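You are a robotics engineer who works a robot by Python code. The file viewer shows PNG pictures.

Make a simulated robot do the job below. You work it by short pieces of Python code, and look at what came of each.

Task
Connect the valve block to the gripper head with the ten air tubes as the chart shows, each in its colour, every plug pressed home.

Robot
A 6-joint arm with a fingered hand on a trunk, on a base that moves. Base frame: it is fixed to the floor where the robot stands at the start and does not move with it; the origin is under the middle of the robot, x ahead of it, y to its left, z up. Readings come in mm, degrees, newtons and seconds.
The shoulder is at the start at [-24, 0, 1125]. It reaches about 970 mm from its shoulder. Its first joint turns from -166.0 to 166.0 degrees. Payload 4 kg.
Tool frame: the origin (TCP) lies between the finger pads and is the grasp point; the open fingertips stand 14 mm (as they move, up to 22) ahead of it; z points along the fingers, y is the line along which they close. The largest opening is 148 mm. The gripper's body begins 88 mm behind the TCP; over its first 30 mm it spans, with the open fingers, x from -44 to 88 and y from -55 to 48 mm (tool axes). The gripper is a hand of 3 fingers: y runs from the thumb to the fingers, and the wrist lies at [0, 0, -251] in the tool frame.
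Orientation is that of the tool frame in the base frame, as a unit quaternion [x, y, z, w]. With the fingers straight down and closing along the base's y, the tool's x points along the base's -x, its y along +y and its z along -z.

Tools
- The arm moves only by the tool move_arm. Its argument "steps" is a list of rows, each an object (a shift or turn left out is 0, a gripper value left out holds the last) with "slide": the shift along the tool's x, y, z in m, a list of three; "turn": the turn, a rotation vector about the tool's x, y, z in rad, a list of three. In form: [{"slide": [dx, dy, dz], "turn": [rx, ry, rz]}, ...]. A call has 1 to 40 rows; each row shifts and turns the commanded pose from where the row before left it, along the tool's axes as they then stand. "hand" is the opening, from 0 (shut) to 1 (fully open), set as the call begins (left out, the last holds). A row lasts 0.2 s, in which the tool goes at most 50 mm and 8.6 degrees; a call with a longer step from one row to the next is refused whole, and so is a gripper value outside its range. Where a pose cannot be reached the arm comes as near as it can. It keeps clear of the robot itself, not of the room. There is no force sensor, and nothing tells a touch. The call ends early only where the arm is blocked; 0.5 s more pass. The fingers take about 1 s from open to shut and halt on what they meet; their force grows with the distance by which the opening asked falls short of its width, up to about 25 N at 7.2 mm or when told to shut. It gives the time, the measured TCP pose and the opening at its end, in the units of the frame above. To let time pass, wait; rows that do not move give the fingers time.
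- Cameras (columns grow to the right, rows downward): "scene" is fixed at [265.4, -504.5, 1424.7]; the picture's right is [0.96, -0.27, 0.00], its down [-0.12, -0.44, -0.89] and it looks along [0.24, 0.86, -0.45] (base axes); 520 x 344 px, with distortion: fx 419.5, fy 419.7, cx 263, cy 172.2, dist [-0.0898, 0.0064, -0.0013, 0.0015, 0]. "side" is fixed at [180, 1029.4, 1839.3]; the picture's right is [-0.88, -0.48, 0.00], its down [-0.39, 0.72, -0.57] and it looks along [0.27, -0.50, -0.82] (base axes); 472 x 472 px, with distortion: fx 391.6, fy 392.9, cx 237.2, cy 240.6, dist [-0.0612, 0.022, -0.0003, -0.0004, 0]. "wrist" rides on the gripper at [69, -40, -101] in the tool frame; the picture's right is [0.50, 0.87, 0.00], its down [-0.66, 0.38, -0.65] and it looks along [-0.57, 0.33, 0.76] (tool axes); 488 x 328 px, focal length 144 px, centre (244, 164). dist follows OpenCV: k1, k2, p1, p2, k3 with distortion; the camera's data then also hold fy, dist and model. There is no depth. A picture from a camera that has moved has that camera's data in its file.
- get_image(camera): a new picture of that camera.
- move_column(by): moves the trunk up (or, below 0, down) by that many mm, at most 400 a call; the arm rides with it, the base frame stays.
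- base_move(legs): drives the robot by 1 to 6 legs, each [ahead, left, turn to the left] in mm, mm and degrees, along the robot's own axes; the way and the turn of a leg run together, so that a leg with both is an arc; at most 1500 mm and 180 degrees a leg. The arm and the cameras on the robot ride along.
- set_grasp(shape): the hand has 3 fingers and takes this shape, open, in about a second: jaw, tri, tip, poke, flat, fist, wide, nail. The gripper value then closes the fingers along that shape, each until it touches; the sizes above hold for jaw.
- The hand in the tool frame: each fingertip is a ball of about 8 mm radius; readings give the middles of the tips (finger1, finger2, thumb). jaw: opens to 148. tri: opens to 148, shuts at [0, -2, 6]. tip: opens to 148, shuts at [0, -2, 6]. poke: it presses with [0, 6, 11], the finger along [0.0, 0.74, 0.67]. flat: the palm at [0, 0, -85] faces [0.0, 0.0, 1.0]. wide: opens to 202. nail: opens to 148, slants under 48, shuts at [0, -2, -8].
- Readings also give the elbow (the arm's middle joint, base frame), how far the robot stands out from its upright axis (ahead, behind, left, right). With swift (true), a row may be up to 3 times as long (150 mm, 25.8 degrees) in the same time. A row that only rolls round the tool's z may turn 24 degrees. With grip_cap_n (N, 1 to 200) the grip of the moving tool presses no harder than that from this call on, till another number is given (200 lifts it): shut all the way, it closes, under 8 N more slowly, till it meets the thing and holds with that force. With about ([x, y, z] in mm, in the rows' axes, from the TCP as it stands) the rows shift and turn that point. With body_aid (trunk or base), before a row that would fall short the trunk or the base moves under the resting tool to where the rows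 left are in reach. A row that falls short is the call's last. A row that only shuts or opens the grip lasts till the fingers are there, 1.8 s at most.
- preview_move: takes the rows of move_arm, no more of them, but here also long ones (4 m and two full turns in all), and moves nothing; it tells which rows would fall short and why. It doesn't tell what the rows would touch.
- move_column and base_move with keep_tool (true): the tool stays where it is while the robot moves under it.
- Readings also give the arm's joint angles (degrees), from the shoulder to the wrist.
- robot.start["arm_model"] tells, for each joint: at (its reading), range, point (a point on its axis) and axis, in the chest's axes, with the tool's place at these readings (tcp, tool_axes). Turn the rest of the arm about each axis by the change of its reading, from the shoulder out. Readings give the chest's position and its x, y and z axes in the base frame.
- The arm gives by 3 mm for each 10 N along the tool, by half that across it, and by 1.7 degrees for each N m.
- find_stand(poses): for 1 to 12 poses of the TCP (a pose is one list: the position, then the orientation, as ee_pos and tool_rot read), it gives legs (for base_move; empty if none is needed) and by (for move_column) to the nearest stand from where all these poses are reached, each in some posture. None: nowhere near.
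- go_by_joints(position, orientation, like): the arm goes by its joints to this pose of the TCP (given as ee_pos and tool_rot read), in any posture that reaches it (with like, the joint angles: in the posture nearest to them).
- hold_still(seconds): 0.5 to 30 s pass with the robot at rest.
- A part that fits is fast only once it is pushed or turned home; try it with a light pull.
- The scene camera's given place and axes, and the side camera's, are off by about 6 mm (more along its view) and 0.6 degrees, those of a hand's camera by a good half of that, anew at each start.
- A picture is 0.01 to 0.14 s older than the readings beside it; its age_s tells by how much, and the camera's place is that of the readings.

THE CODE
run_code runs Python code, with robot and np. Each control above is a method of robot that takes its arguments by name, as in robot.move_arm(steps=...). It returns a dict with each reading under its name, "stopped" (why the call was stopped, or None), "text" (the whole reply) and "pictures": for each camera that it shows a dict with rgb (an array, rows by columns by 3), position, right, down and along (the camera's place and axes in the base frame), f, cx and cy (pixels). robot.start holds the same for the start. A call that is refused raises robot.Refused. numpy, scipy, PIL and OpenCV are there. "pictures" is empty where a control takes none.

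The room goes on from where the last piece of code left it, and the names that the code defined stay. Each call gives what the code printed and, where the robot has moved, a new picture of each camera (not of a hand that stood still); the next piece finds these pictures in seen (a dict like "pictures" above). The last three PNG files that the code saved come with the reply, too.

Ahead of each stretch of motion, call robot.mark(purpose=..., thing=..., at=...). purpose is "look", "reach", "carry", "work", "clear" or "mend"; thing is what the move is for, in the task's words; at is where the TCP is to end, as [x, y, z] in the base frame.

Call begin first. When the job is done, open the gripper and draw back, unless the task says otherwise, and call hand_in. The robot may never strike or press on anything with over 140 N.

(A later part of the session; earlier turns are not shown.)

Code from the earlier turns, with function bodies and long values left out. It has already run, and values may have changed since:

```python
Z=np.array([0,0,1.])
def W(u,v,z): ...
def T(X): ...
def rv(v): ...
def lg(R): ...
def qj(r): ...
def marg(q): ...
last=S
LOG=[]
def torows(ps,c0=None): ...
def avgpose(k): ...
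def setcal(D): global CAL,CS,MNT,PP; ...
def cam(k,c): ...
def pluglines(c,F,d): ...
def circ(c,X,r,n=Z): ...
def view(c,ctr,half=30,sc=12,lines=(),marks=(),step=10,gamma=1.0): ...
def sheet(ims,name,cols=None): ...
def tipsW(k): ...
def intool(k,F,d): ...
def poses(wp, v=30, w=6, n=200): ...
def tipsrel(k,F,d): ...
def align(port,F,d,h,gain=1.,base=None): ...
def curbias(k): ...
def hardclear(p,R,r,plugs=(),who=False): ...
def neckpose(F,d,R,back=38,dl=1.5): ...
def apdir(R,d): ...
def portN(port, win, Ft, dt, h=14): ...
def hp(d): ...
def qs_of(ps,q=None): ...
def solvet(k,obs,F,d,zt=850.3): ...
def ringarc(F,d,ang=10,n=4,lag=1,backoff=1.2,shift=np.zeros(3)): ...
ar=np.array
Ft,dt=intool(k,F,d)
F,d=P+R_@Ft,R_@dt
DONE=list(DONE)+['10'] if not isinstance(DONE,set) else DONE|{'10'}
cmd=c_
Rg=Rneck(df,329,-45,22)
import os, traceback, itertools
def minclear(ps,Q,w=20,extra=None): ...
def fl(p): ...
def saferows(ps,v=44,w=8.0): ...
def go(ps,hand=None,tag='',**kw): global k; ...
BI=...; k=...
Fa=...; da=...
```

View /workdir/runs/start0/S520.png

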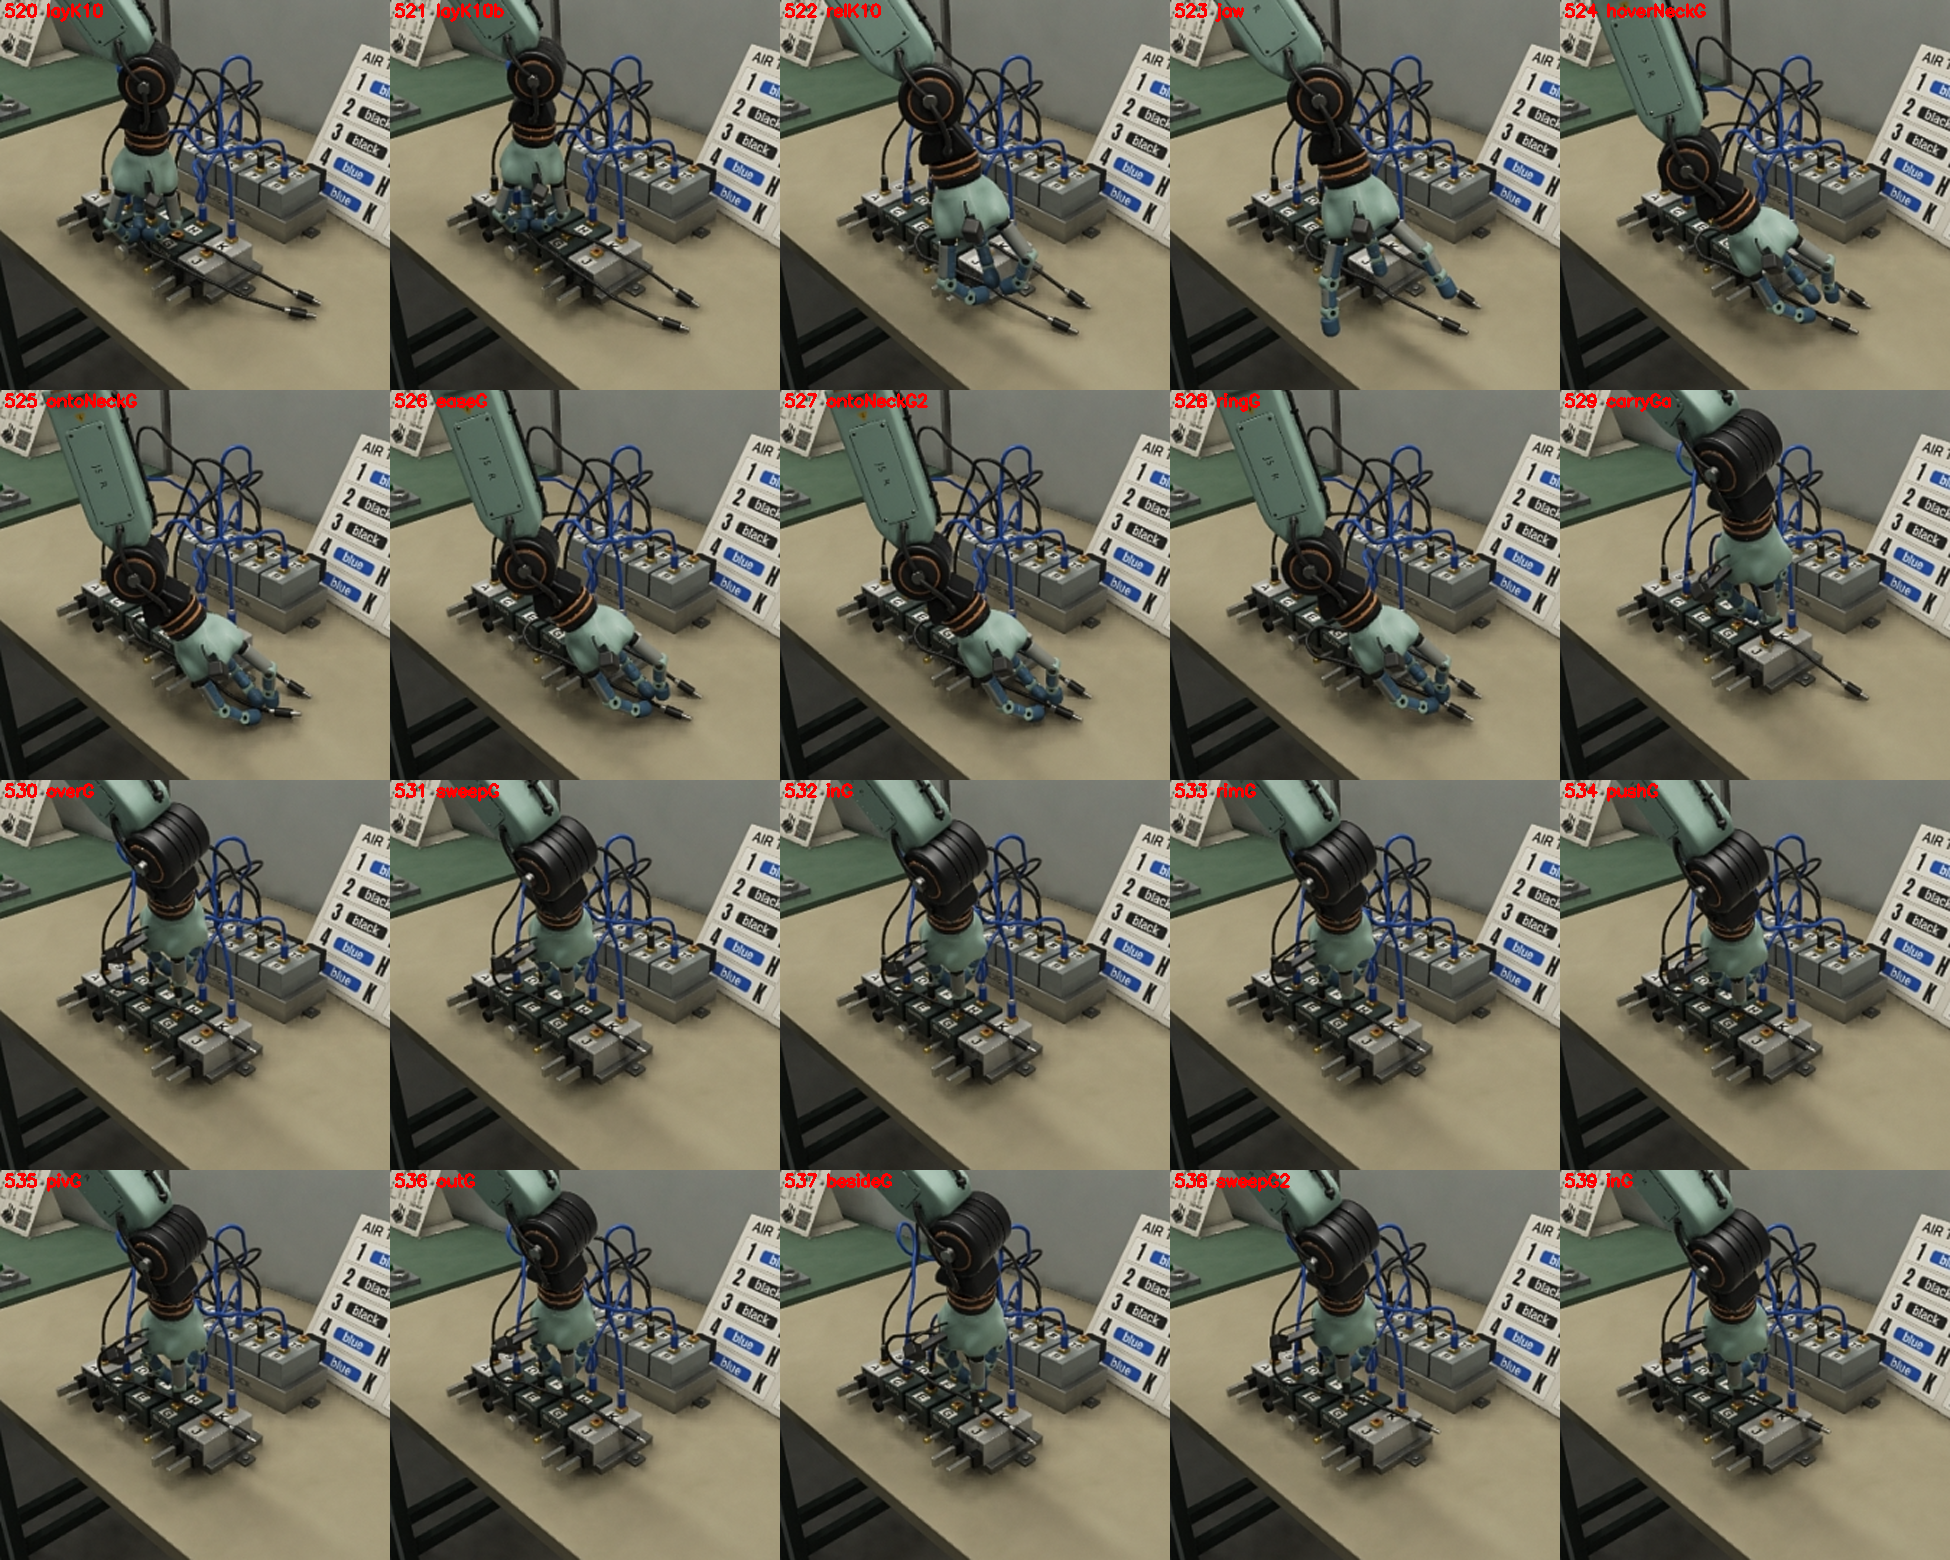

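View /workdir/runs/start0/S540.png

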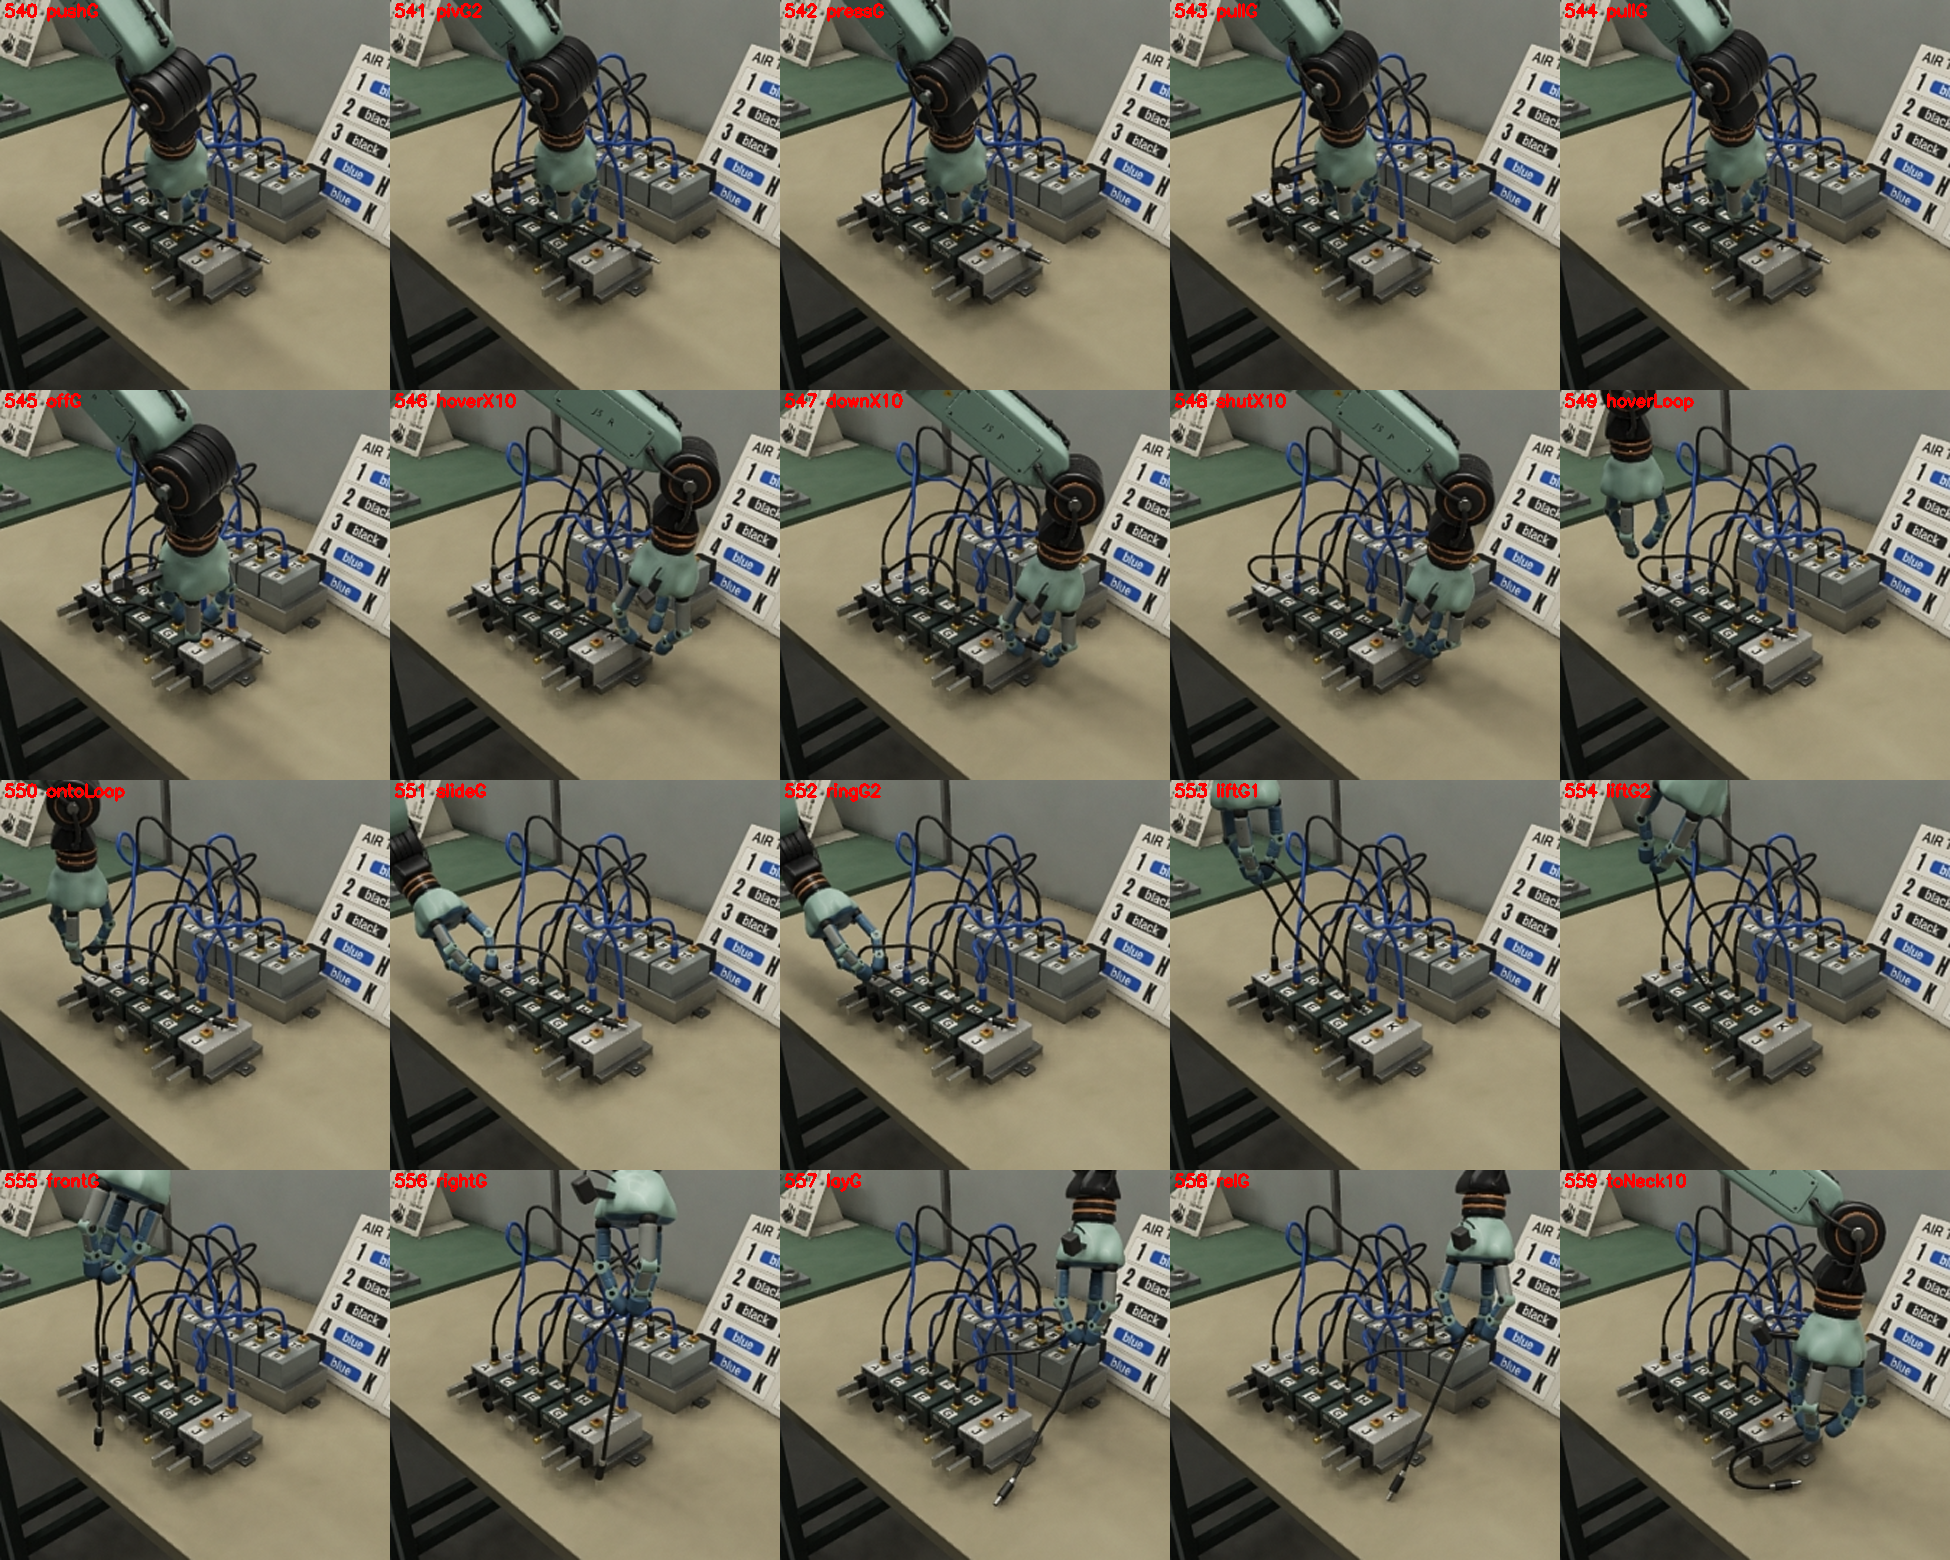

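View /workdir/runs/start0/S560.png

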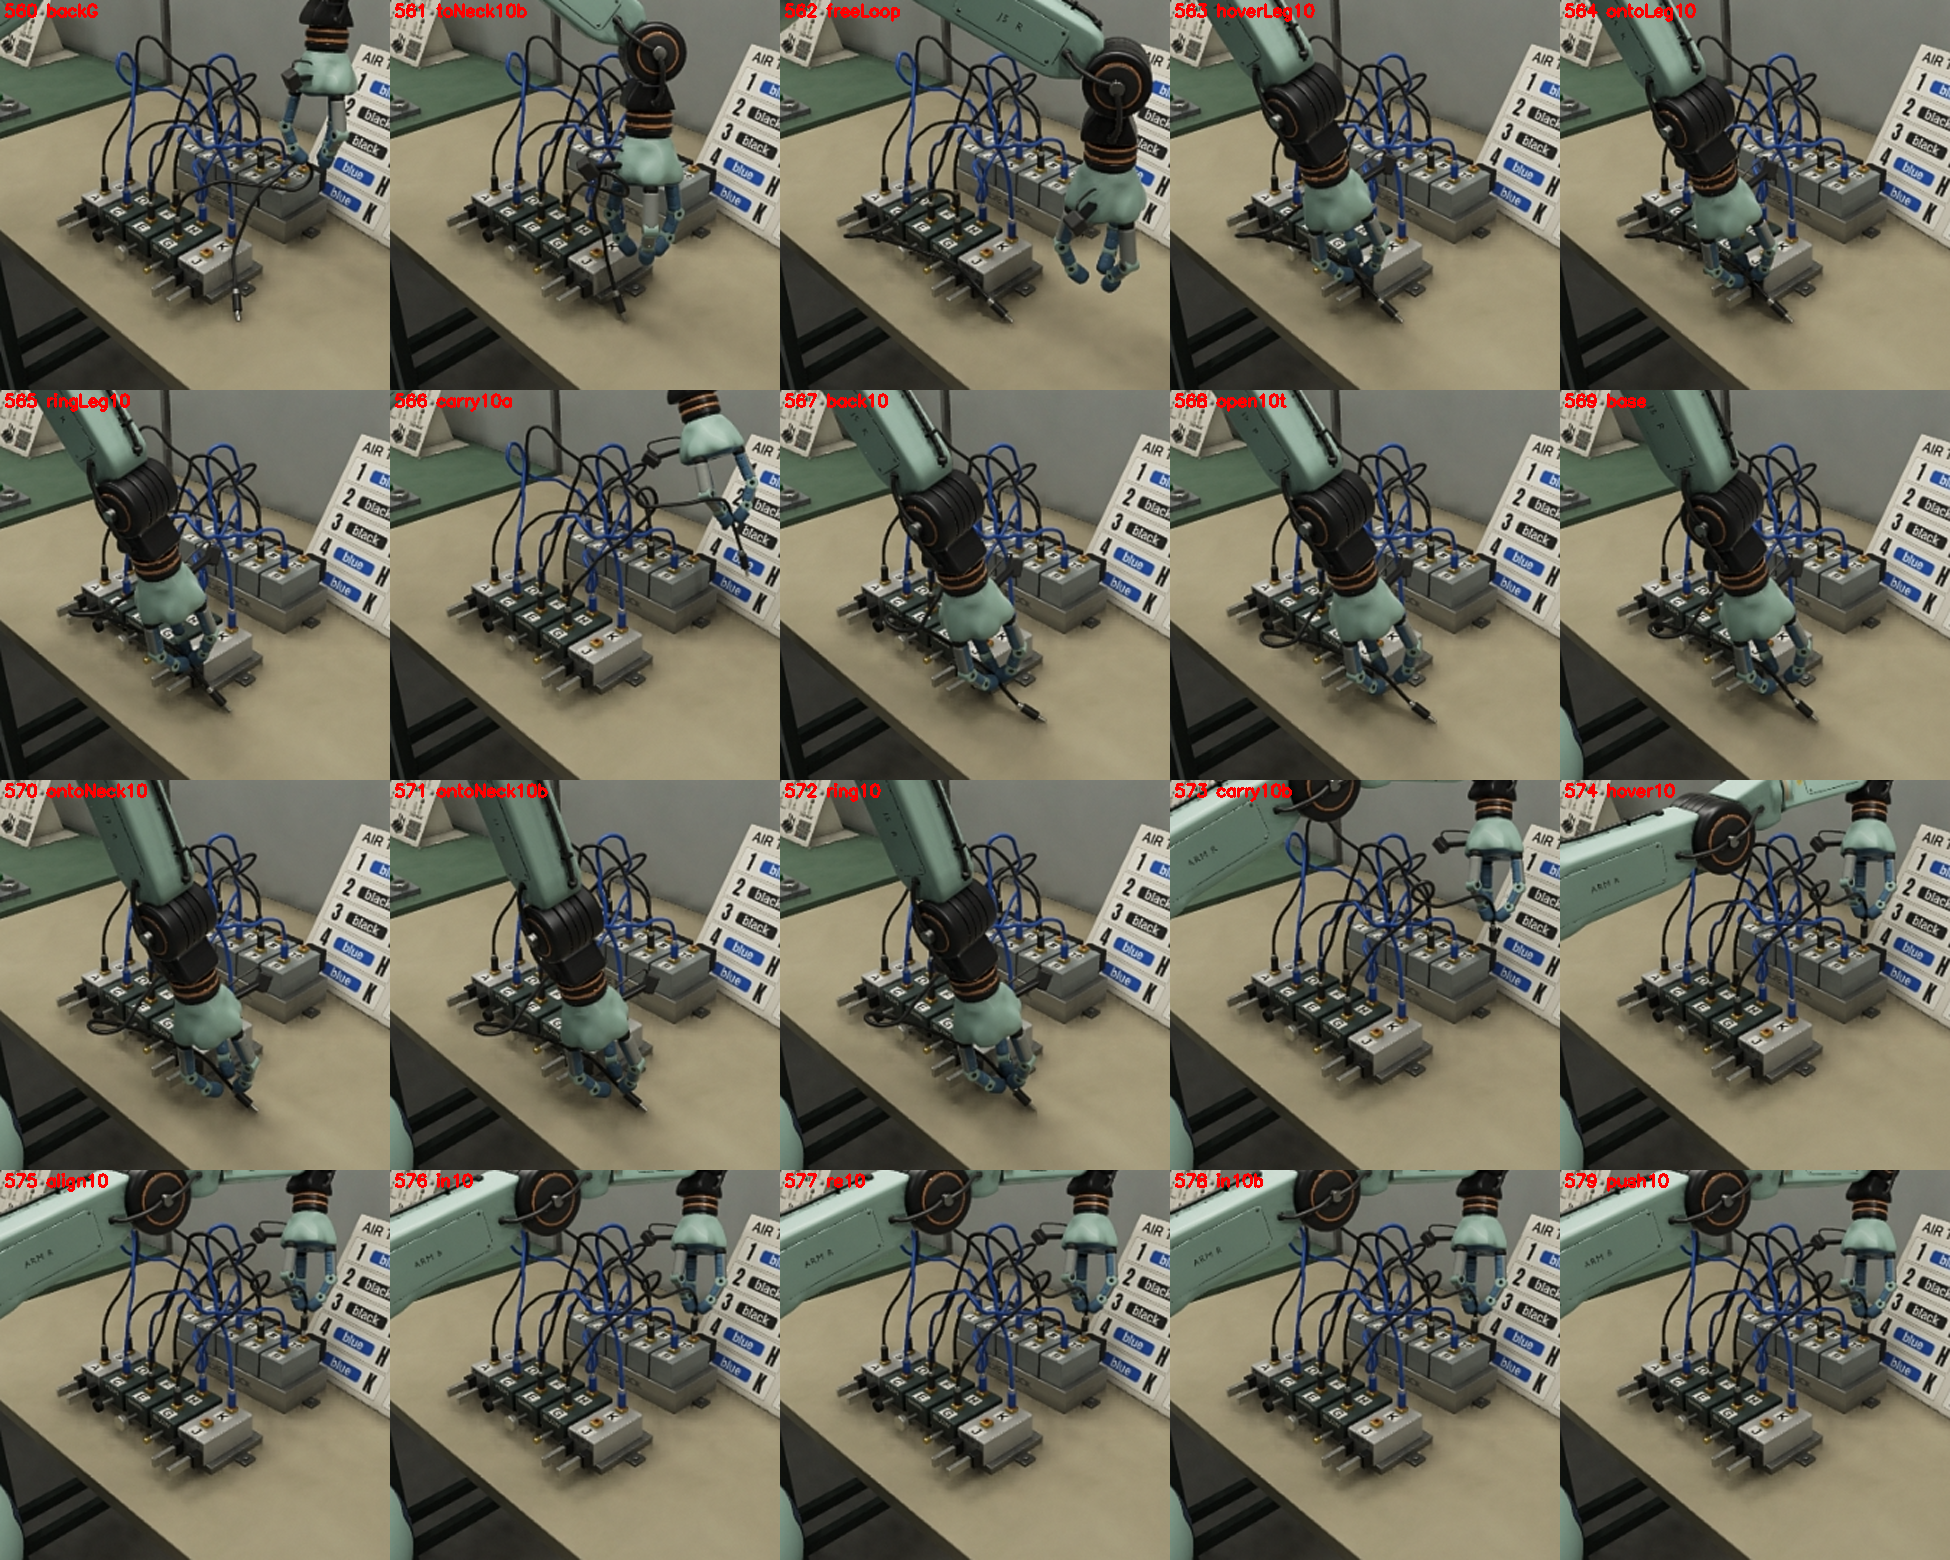

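```python
def ringG(k): return tipsW(k).mean(0)
def rad(k): tw=tipsW(k); return float(np.linalg.norm(tw-tw.mean(0),axis=1).mean())
def tilt(d): return float(np.degrees(np.arccos(np.clip(-d[2],-1,1))))
def slerp(R0,R1,t): return rv(lg(R1@R0.T)*t)@R0
def ringpose(G,R): return (G-6*R[:,2]-BI,R)
PICS=[]
def fitpic(k,F,d,name,port=None):
    try:
        c1=cam(k,'wrist'); c2=cam(k,'scene'); L1=pluglines(c1,F,d); L2=pluglines(c2,F,d)
        if port: L1+=[(circ(c1,PP[port],3.2),(0,255,255))]; L2+=[(circ(c2,PP[port],3.2),(0,255,255))]
        sheet([view(c1,c1.proj(F),22,14,L1,gamma=.8,step=4),view(c1,c1.proj(F),22,14,gamma=.8,step=4),view(c2,c2.proj(F-3*d),14,22,L2,gamma=.7,step=2),
               view(c1,(244,150),102,3,gamma=.8,step=20),view(c2,c2.proj(F+W(0,0,-10)),77,4,gamma=.8,step=10),view(c2,c2.proj(F-3*d),14,22,gamma=.7,step=2)],name,3); PICS.append(name)
    except Exception: traceback.print_exc()
def heldok(r,amp=22):
    F_,d_,bk,sc,info=r; w=[i for i in info if i[0]=='wrist']
    return bool(w) and w[0][2][0]>=amp and w[0][3]<13 and 33<=bk<=54
def gapshift(k,F,d,p,R,a):
    tf=ar(LOG[k]['r']['fingertips']); l=np.cross(d,R[:,2]); l/=np.linalg.norm(l); o=[]
    for s in np.arange(-4,4.1,.25):
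        X=np.vstack([p+a*t+l*s+tf@R.T for t in np.arange(0,25,2.)])-F; o.append((np.linalg.norm(X-np.outer(X@d,d),axis=1).min()-.12*abs(s),s))
    m,s=max(o); print('gap margin %.1f at shift %.1f'%(m-11,s)); return l*s
def neckgrip(F,d,R,auto0,name):
    # from the hover: down to the neck, check, close the ring; returns the plug's pose or None
    global BI
    p,_=neckpose(F,d,R,back=42.5,dl=.8); a=apdir(R,d); BI=curbias(k); sh=gapshift(k,F,d,p,R,a); p0=cmd[0].copy(); p1=p+a*17+sh-BI; p2=p+sh-BI
    go([(p1,R)]+[(p1+(p2-p1)*t,R) for t in (.3,.58,.82,1)],tag='onto'+name); BI=curbias(k); print(last['fingertips'])
    F2,d2,info=fitlying(k,auto0[0],auto0[1]); mv=F2-auto0[0]; print('moved',T(mv).round(1),hp(d2),info)
    if 2<np.linalg.norm(mv)<12: F=F+mv; d=d+d2-auto0[1]; d/=np.linalg.norm(d)
    tipsrel(k,F,d); fitpic(k,F,d,'onto%s.png'%name)
    if np.linalg.norm(mv)>=12: print('plug was pushed away'); return None
    shift=neckpose(F,d,R,back=42.5,dl=.8)[0]-avgpose(k)[0]; n=np.linalg.norm(shift); shift*=min(1,5/max(n,1e-6)); print('recentre',T(shift).round(1))
    ps,d2=ringarc(F,d,10,4,1,shift=shift); go(ps+[ps[-1]],hand=7.5/148,tag='ring'+name,grip_cap_n=14); BI=curbias(k); Fp=F+14*d-14*d2
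    F3,d3,info=bluefit(k,Fp,d2,lambda F_,d_:np.r_[(d_-d2)/.1,(F_-Fp)/5],it=4); q=ringG(k)-F3; lat=np.linalg.norm(q-(q@d3)*d3); print('ring r %.1f lat %.1f back %.1f'%(rad(k),lat,-(q@d3)),hp(d3),last['fingertips'],info); fitpic(k,F3,d3,'ring%s.png'%name)
    if lat>7 or rad(k)>13.5: print('ring not round the neck'); return None
    return fitheld(k,d3,F0=F3)[:2]
def checked(ps,w=4,minhard=4):
    ps=saferows(ps); Q=qs_of(ps); hc=min(hardclear(p_+BI,R_,8+w/2,DONE) for p_,R_ in ps[2:] or ps); dq=np.abs(np.diff(np.vstack([qj(last),Q]),axis=0)).max(); mg=min(marg(q).min() for q in Q)
    t=robot.preview_move(steps=torows(ps[:40]))['text']; print('rows',len(ps),'hard %.0f dq %.0f marg %.0f j5 %.0f'%(hc,dq,mg,np.abs(Q[:,4]).min()),'tubes',minclear(ps,Q,w).round().astype(int)[::2].tolist(),Q[-1].round(),t[:60])
    if hc<minhard or dq>30 or mg<=0 or 'every row is in reach' not in t: raise RuntimeError('path refused by my check')
    return ps
def lineup(port,h,gain,name):
    global F,d,Ft,dt,BI
    if tilt(d)>24 or np.linalg.norm((F+14*d-PP[port])[:2])>26: raise RuntimeError('fit too far off')
    p,R=align(port,F,d,h,gain); p0,R0=cmd; n=max(2,int(np.ceil(max(np.linalg.norm(p-p0)/6,tilt(d)*gain/3.5)))); G0=p0+R0@Ft; G1=p+R@Ft; ps=[]
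    for t in np.arange(1,n+1)/n:
        Rr=slerp(R0,R,t); g=G0+(G1-G0)*ar([min(1,t*1.4),min(1,t*1.4),t]); ps.append((g-Rr@Ft,Rr))
    Fp=PP[port]+Z*(h+14); dp=R@R0.T@d; go(ps,tag='align'+port); BI=curbias(k); r=fitheld(k,dp,span=9); F,d=r[:2]; Ft,dt=intool(k,F,d); print('tip',T(F+14*d-PP[port]).round(1),hp(d),r[2:]); fitpic(k,F,d,name,port); return heldok(r)
try:
    F,d=solvet(k,[('wrist','tip',(256.8,107.1)),('wrist','fer',(240.6,134.6)),('wrist','n42',(233.4,144.6),(.5,1.2)),('scene','tip',(316.4,282.3)),('scene','fer',(298.0,270.9))],Fa,da)
    robot.mark(purpose='reach',thing='neck of the first plug of the blue tube 8-J',at=fl(neckpose(F,d,Rg,42.5,.8)[0]))
    go([cmd,cmd],hand=15/148,tag='narrow',grip_cap_n=14); print(last['fingertips'])
    g=neckgrip(F,d,Rg,(Fa,da),'J')
    if g is not None:
        F,d=g; Ft,dt=intool(k,F,d); pJ,RJ=portN('J',80,Ft,dt,h=14); robot.mark(purpose='carry',thing='blue plug to port J',at=fl(pJ)); G0=ringG(k); R0=cmd[1]
        ps=checked(poses([ringpose(G0+W(-3,4,22),slerp(R0,RJ,.08)),ringpose(W(489,-108,942),slerp(R0,RJ,.42))],v=16,w=6),minhard=2); go(ps,hand=3.5/148,tag='liftJ',grip_cap_n=14); BI=curbias(k)
        r=fitheld(k,avgpose(k)[1]@dt,span=24); F,d=r[:2]; print('lift r %.1f'%rad(k),hp(d),r[2:]); fitpic(k,F,d,'liftJ.png')
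        if heldok(r):
            Ft,dt=intool(k,F,d); pJ,RJ=portN('J',80,Ft,dt,h=15); R0=cmd[1]; GJ=pJ+6*RJ[:,2]
            ps=checked(poses([ringpose(GJ+W(-5,-30,-1),slerp(R0,RJ,.65)),(pJ-BI,RJ)],v=16,w=6)); go(ps,tag='overJ'); BI=curbias(k)
            r=fitheld(k,-Z,span=24); F,d=r[:2]; Ft,dt=intool(k,F,d); print('over tip',T(F+14*d-PP['J']).round(1),hp(d),r[2:]); fitpic(k,F,d,'overJ.png','J')
            if heldok(r): lineup('J',6,.75,'alignJ.png')
except Exception: traceback.print_exc()
print(PICS,k)
```

```text
res [ 1.1 -0.2 -0.7  0.1  0.6  0.6 -0.2 -2.1  0.3 -0.7 -0.8]
[ 514.7 -168.3  857.9] (293, -21)
t=1279.9 stop: None TCP(uvz) [ 483.41 -132.07  896.9 ] err(uvz) [ 7.01  0.28 -3.65] rot [-0.04  0.24 -0.41] w 16.9 [[13.2, 7.8, 5.3], [-13.0, 8.4, 5.2], [-0.7, -16.4, 6.8]] q [ 51.  30. 138. 152.  41. -33.]
[[13.2, 7.8, 5.3], [-13.0, 8.4, 5.2], [-0.7, -16.4, 6.8]]
gap margin 2.2 at shift -2.2
t=1281.2 stop: None TCP(uvz) [ 493.08 -131.19  877.1 ] err(uvz) [ 4.91  0.32 -3.71] rot [-0.13  0.26 -0.22] w 17.0 [[13.2, 7.8, 5.3], [-13.0, 8.4, 5.2], [-0.7, -16.4, 6.8]] q [ 50.  33. 137. 155.  42. -34.]
[[13.2, 7.8, 5.3], [-13.0, 8.4, 5.2], [-0.7, -16.4, 6.8]]
moved [-0.5  0.4  0.1] (294, -26) [('wrist', 497, [72, 18, -35, -14], 9.5), ('scene', 195, [51, 7, -21, -2], 11.7)]
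tips: dist to axis [14.8 15.8 13.3] along [-33.5 -48.7 -45.1]
recentre [2.4 0.4 1.1]
t=1283.1 stop: None TCP(uvz) [ 491.38 -134.82  886.2 ] err(uvz) [ 6.07  1.28 -2.56] rot [-0.13  0.26 -0.22] w 13.5 [[6.8, 5.2, 3.8], [-7.0, 5.1, 2.7], [0.1, -9.5, 4.4]] q [ 50.  32. 137. 153.  41. -33.]
ring r 8.9 lat 2.7 back 44.1 (307, -38) [[6.8, 5.2, 3.8], [-7.0, 5.1, 2.7], [0.1, -9.5, 4.4]] [('wrist', 407, [74, 12, -38, -16], 6.5), ('scene', 200, [50, -3, -27, 0], 12.5)]
in tool F [14.26  5.45 45.59] d [0.29 0.14 0.95] a' 71 az 26
rows 7 hard 23 dq 27 marg 10 j5 20 tubes [66, 64, 59, 55] [ 51.  19. 126.  65.  23.  56.] every row is in reach
fingertips at the last pose, as now be
t=1284.9 stop: None TCP(uvz) [ 485.89 -107.43  949.  ] err(uvz) [ 5.19  1.48 -1.46] rot [-0.14  0.23 -0.26] w 13.5 [[7.3, 6.6, 3.8], [-5.8, 5.4, 2.4], [0.1, -9.5, 4.4]] q [ 51.  18. 126.  64.  22.  57.]
lift r 9.1 (312, -59) (44.9, 18.2, [('wrist', 381, [50, 2, -30, -16], 6.8), ('scene', 183, [36, 8, -11, -10], 14.0)])
in tool F [11.26  5.91 46.87] d [0.28 0.12 0.95] a' 73 az 23
rows 8 hard 46 dq 13 marg 22 j5 25 tubes [51, 38, 24, 8] [ 45.  20. 109.  23.  58. 108.] every row is in reach
fingertips at the last pose, as now be
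t=1287.0 stop: None TCP(uvz) [487.73 -35.07 991.7 ] err(uvz) [ 5.9   0.79 -1.95] rot [-0.08  0.03 -0.05] w 13.5 [[7.3, 6.6, 3.8], [-5.8, 5.4, 2.4], [0.1, -9.5, 4.4]] q [ 45.  20. 109.  23.  58. 108.]
in tool F [10.44  5.46 46.95] d [0.23 0.1  0.97] a' 75 az 23
over tip [ 0.3  1.  14.4] (80, -88) (44.8, 6.6, [('wrist', 370, [34, 1, -23, 6], 10.4), ('scene', 173, [25, 3, -18, -2], 9.5)])
t=1287.8 stop: None TCP(uvz) [486.69 -33.46 982.6 ] err(uvz) [ 4.83  1.38 -2.81] rot [ 0.05 -0.01 -0.07] w 13.5 [[7.3, 6.6, 3.8], [-5.8, 5.4, 2.4], [0.1, -9.5, 4.4]] q [ 44.  20. 110.  22.  55. 109.]
in tool F [10.03  5.66 48.57] d [0.17 0.15 0.97] a' 77 az 41
tip [-0.8  2.3  4.4] (131, -85) (46.2, 7.7, [('wrist', 367, [37, -3, -11, -5], 7.5), ('scene', 172, [26, 5, -13, -3], 9.6)])
['ontoJ.png', 'ringJ.png', 'liftJ.png', 'overJ.png', 'alignJ.png'] 607
at 1288 s; pictures: scene, wrist, side, liftJ.png, overJ.png, alignJ.png
```

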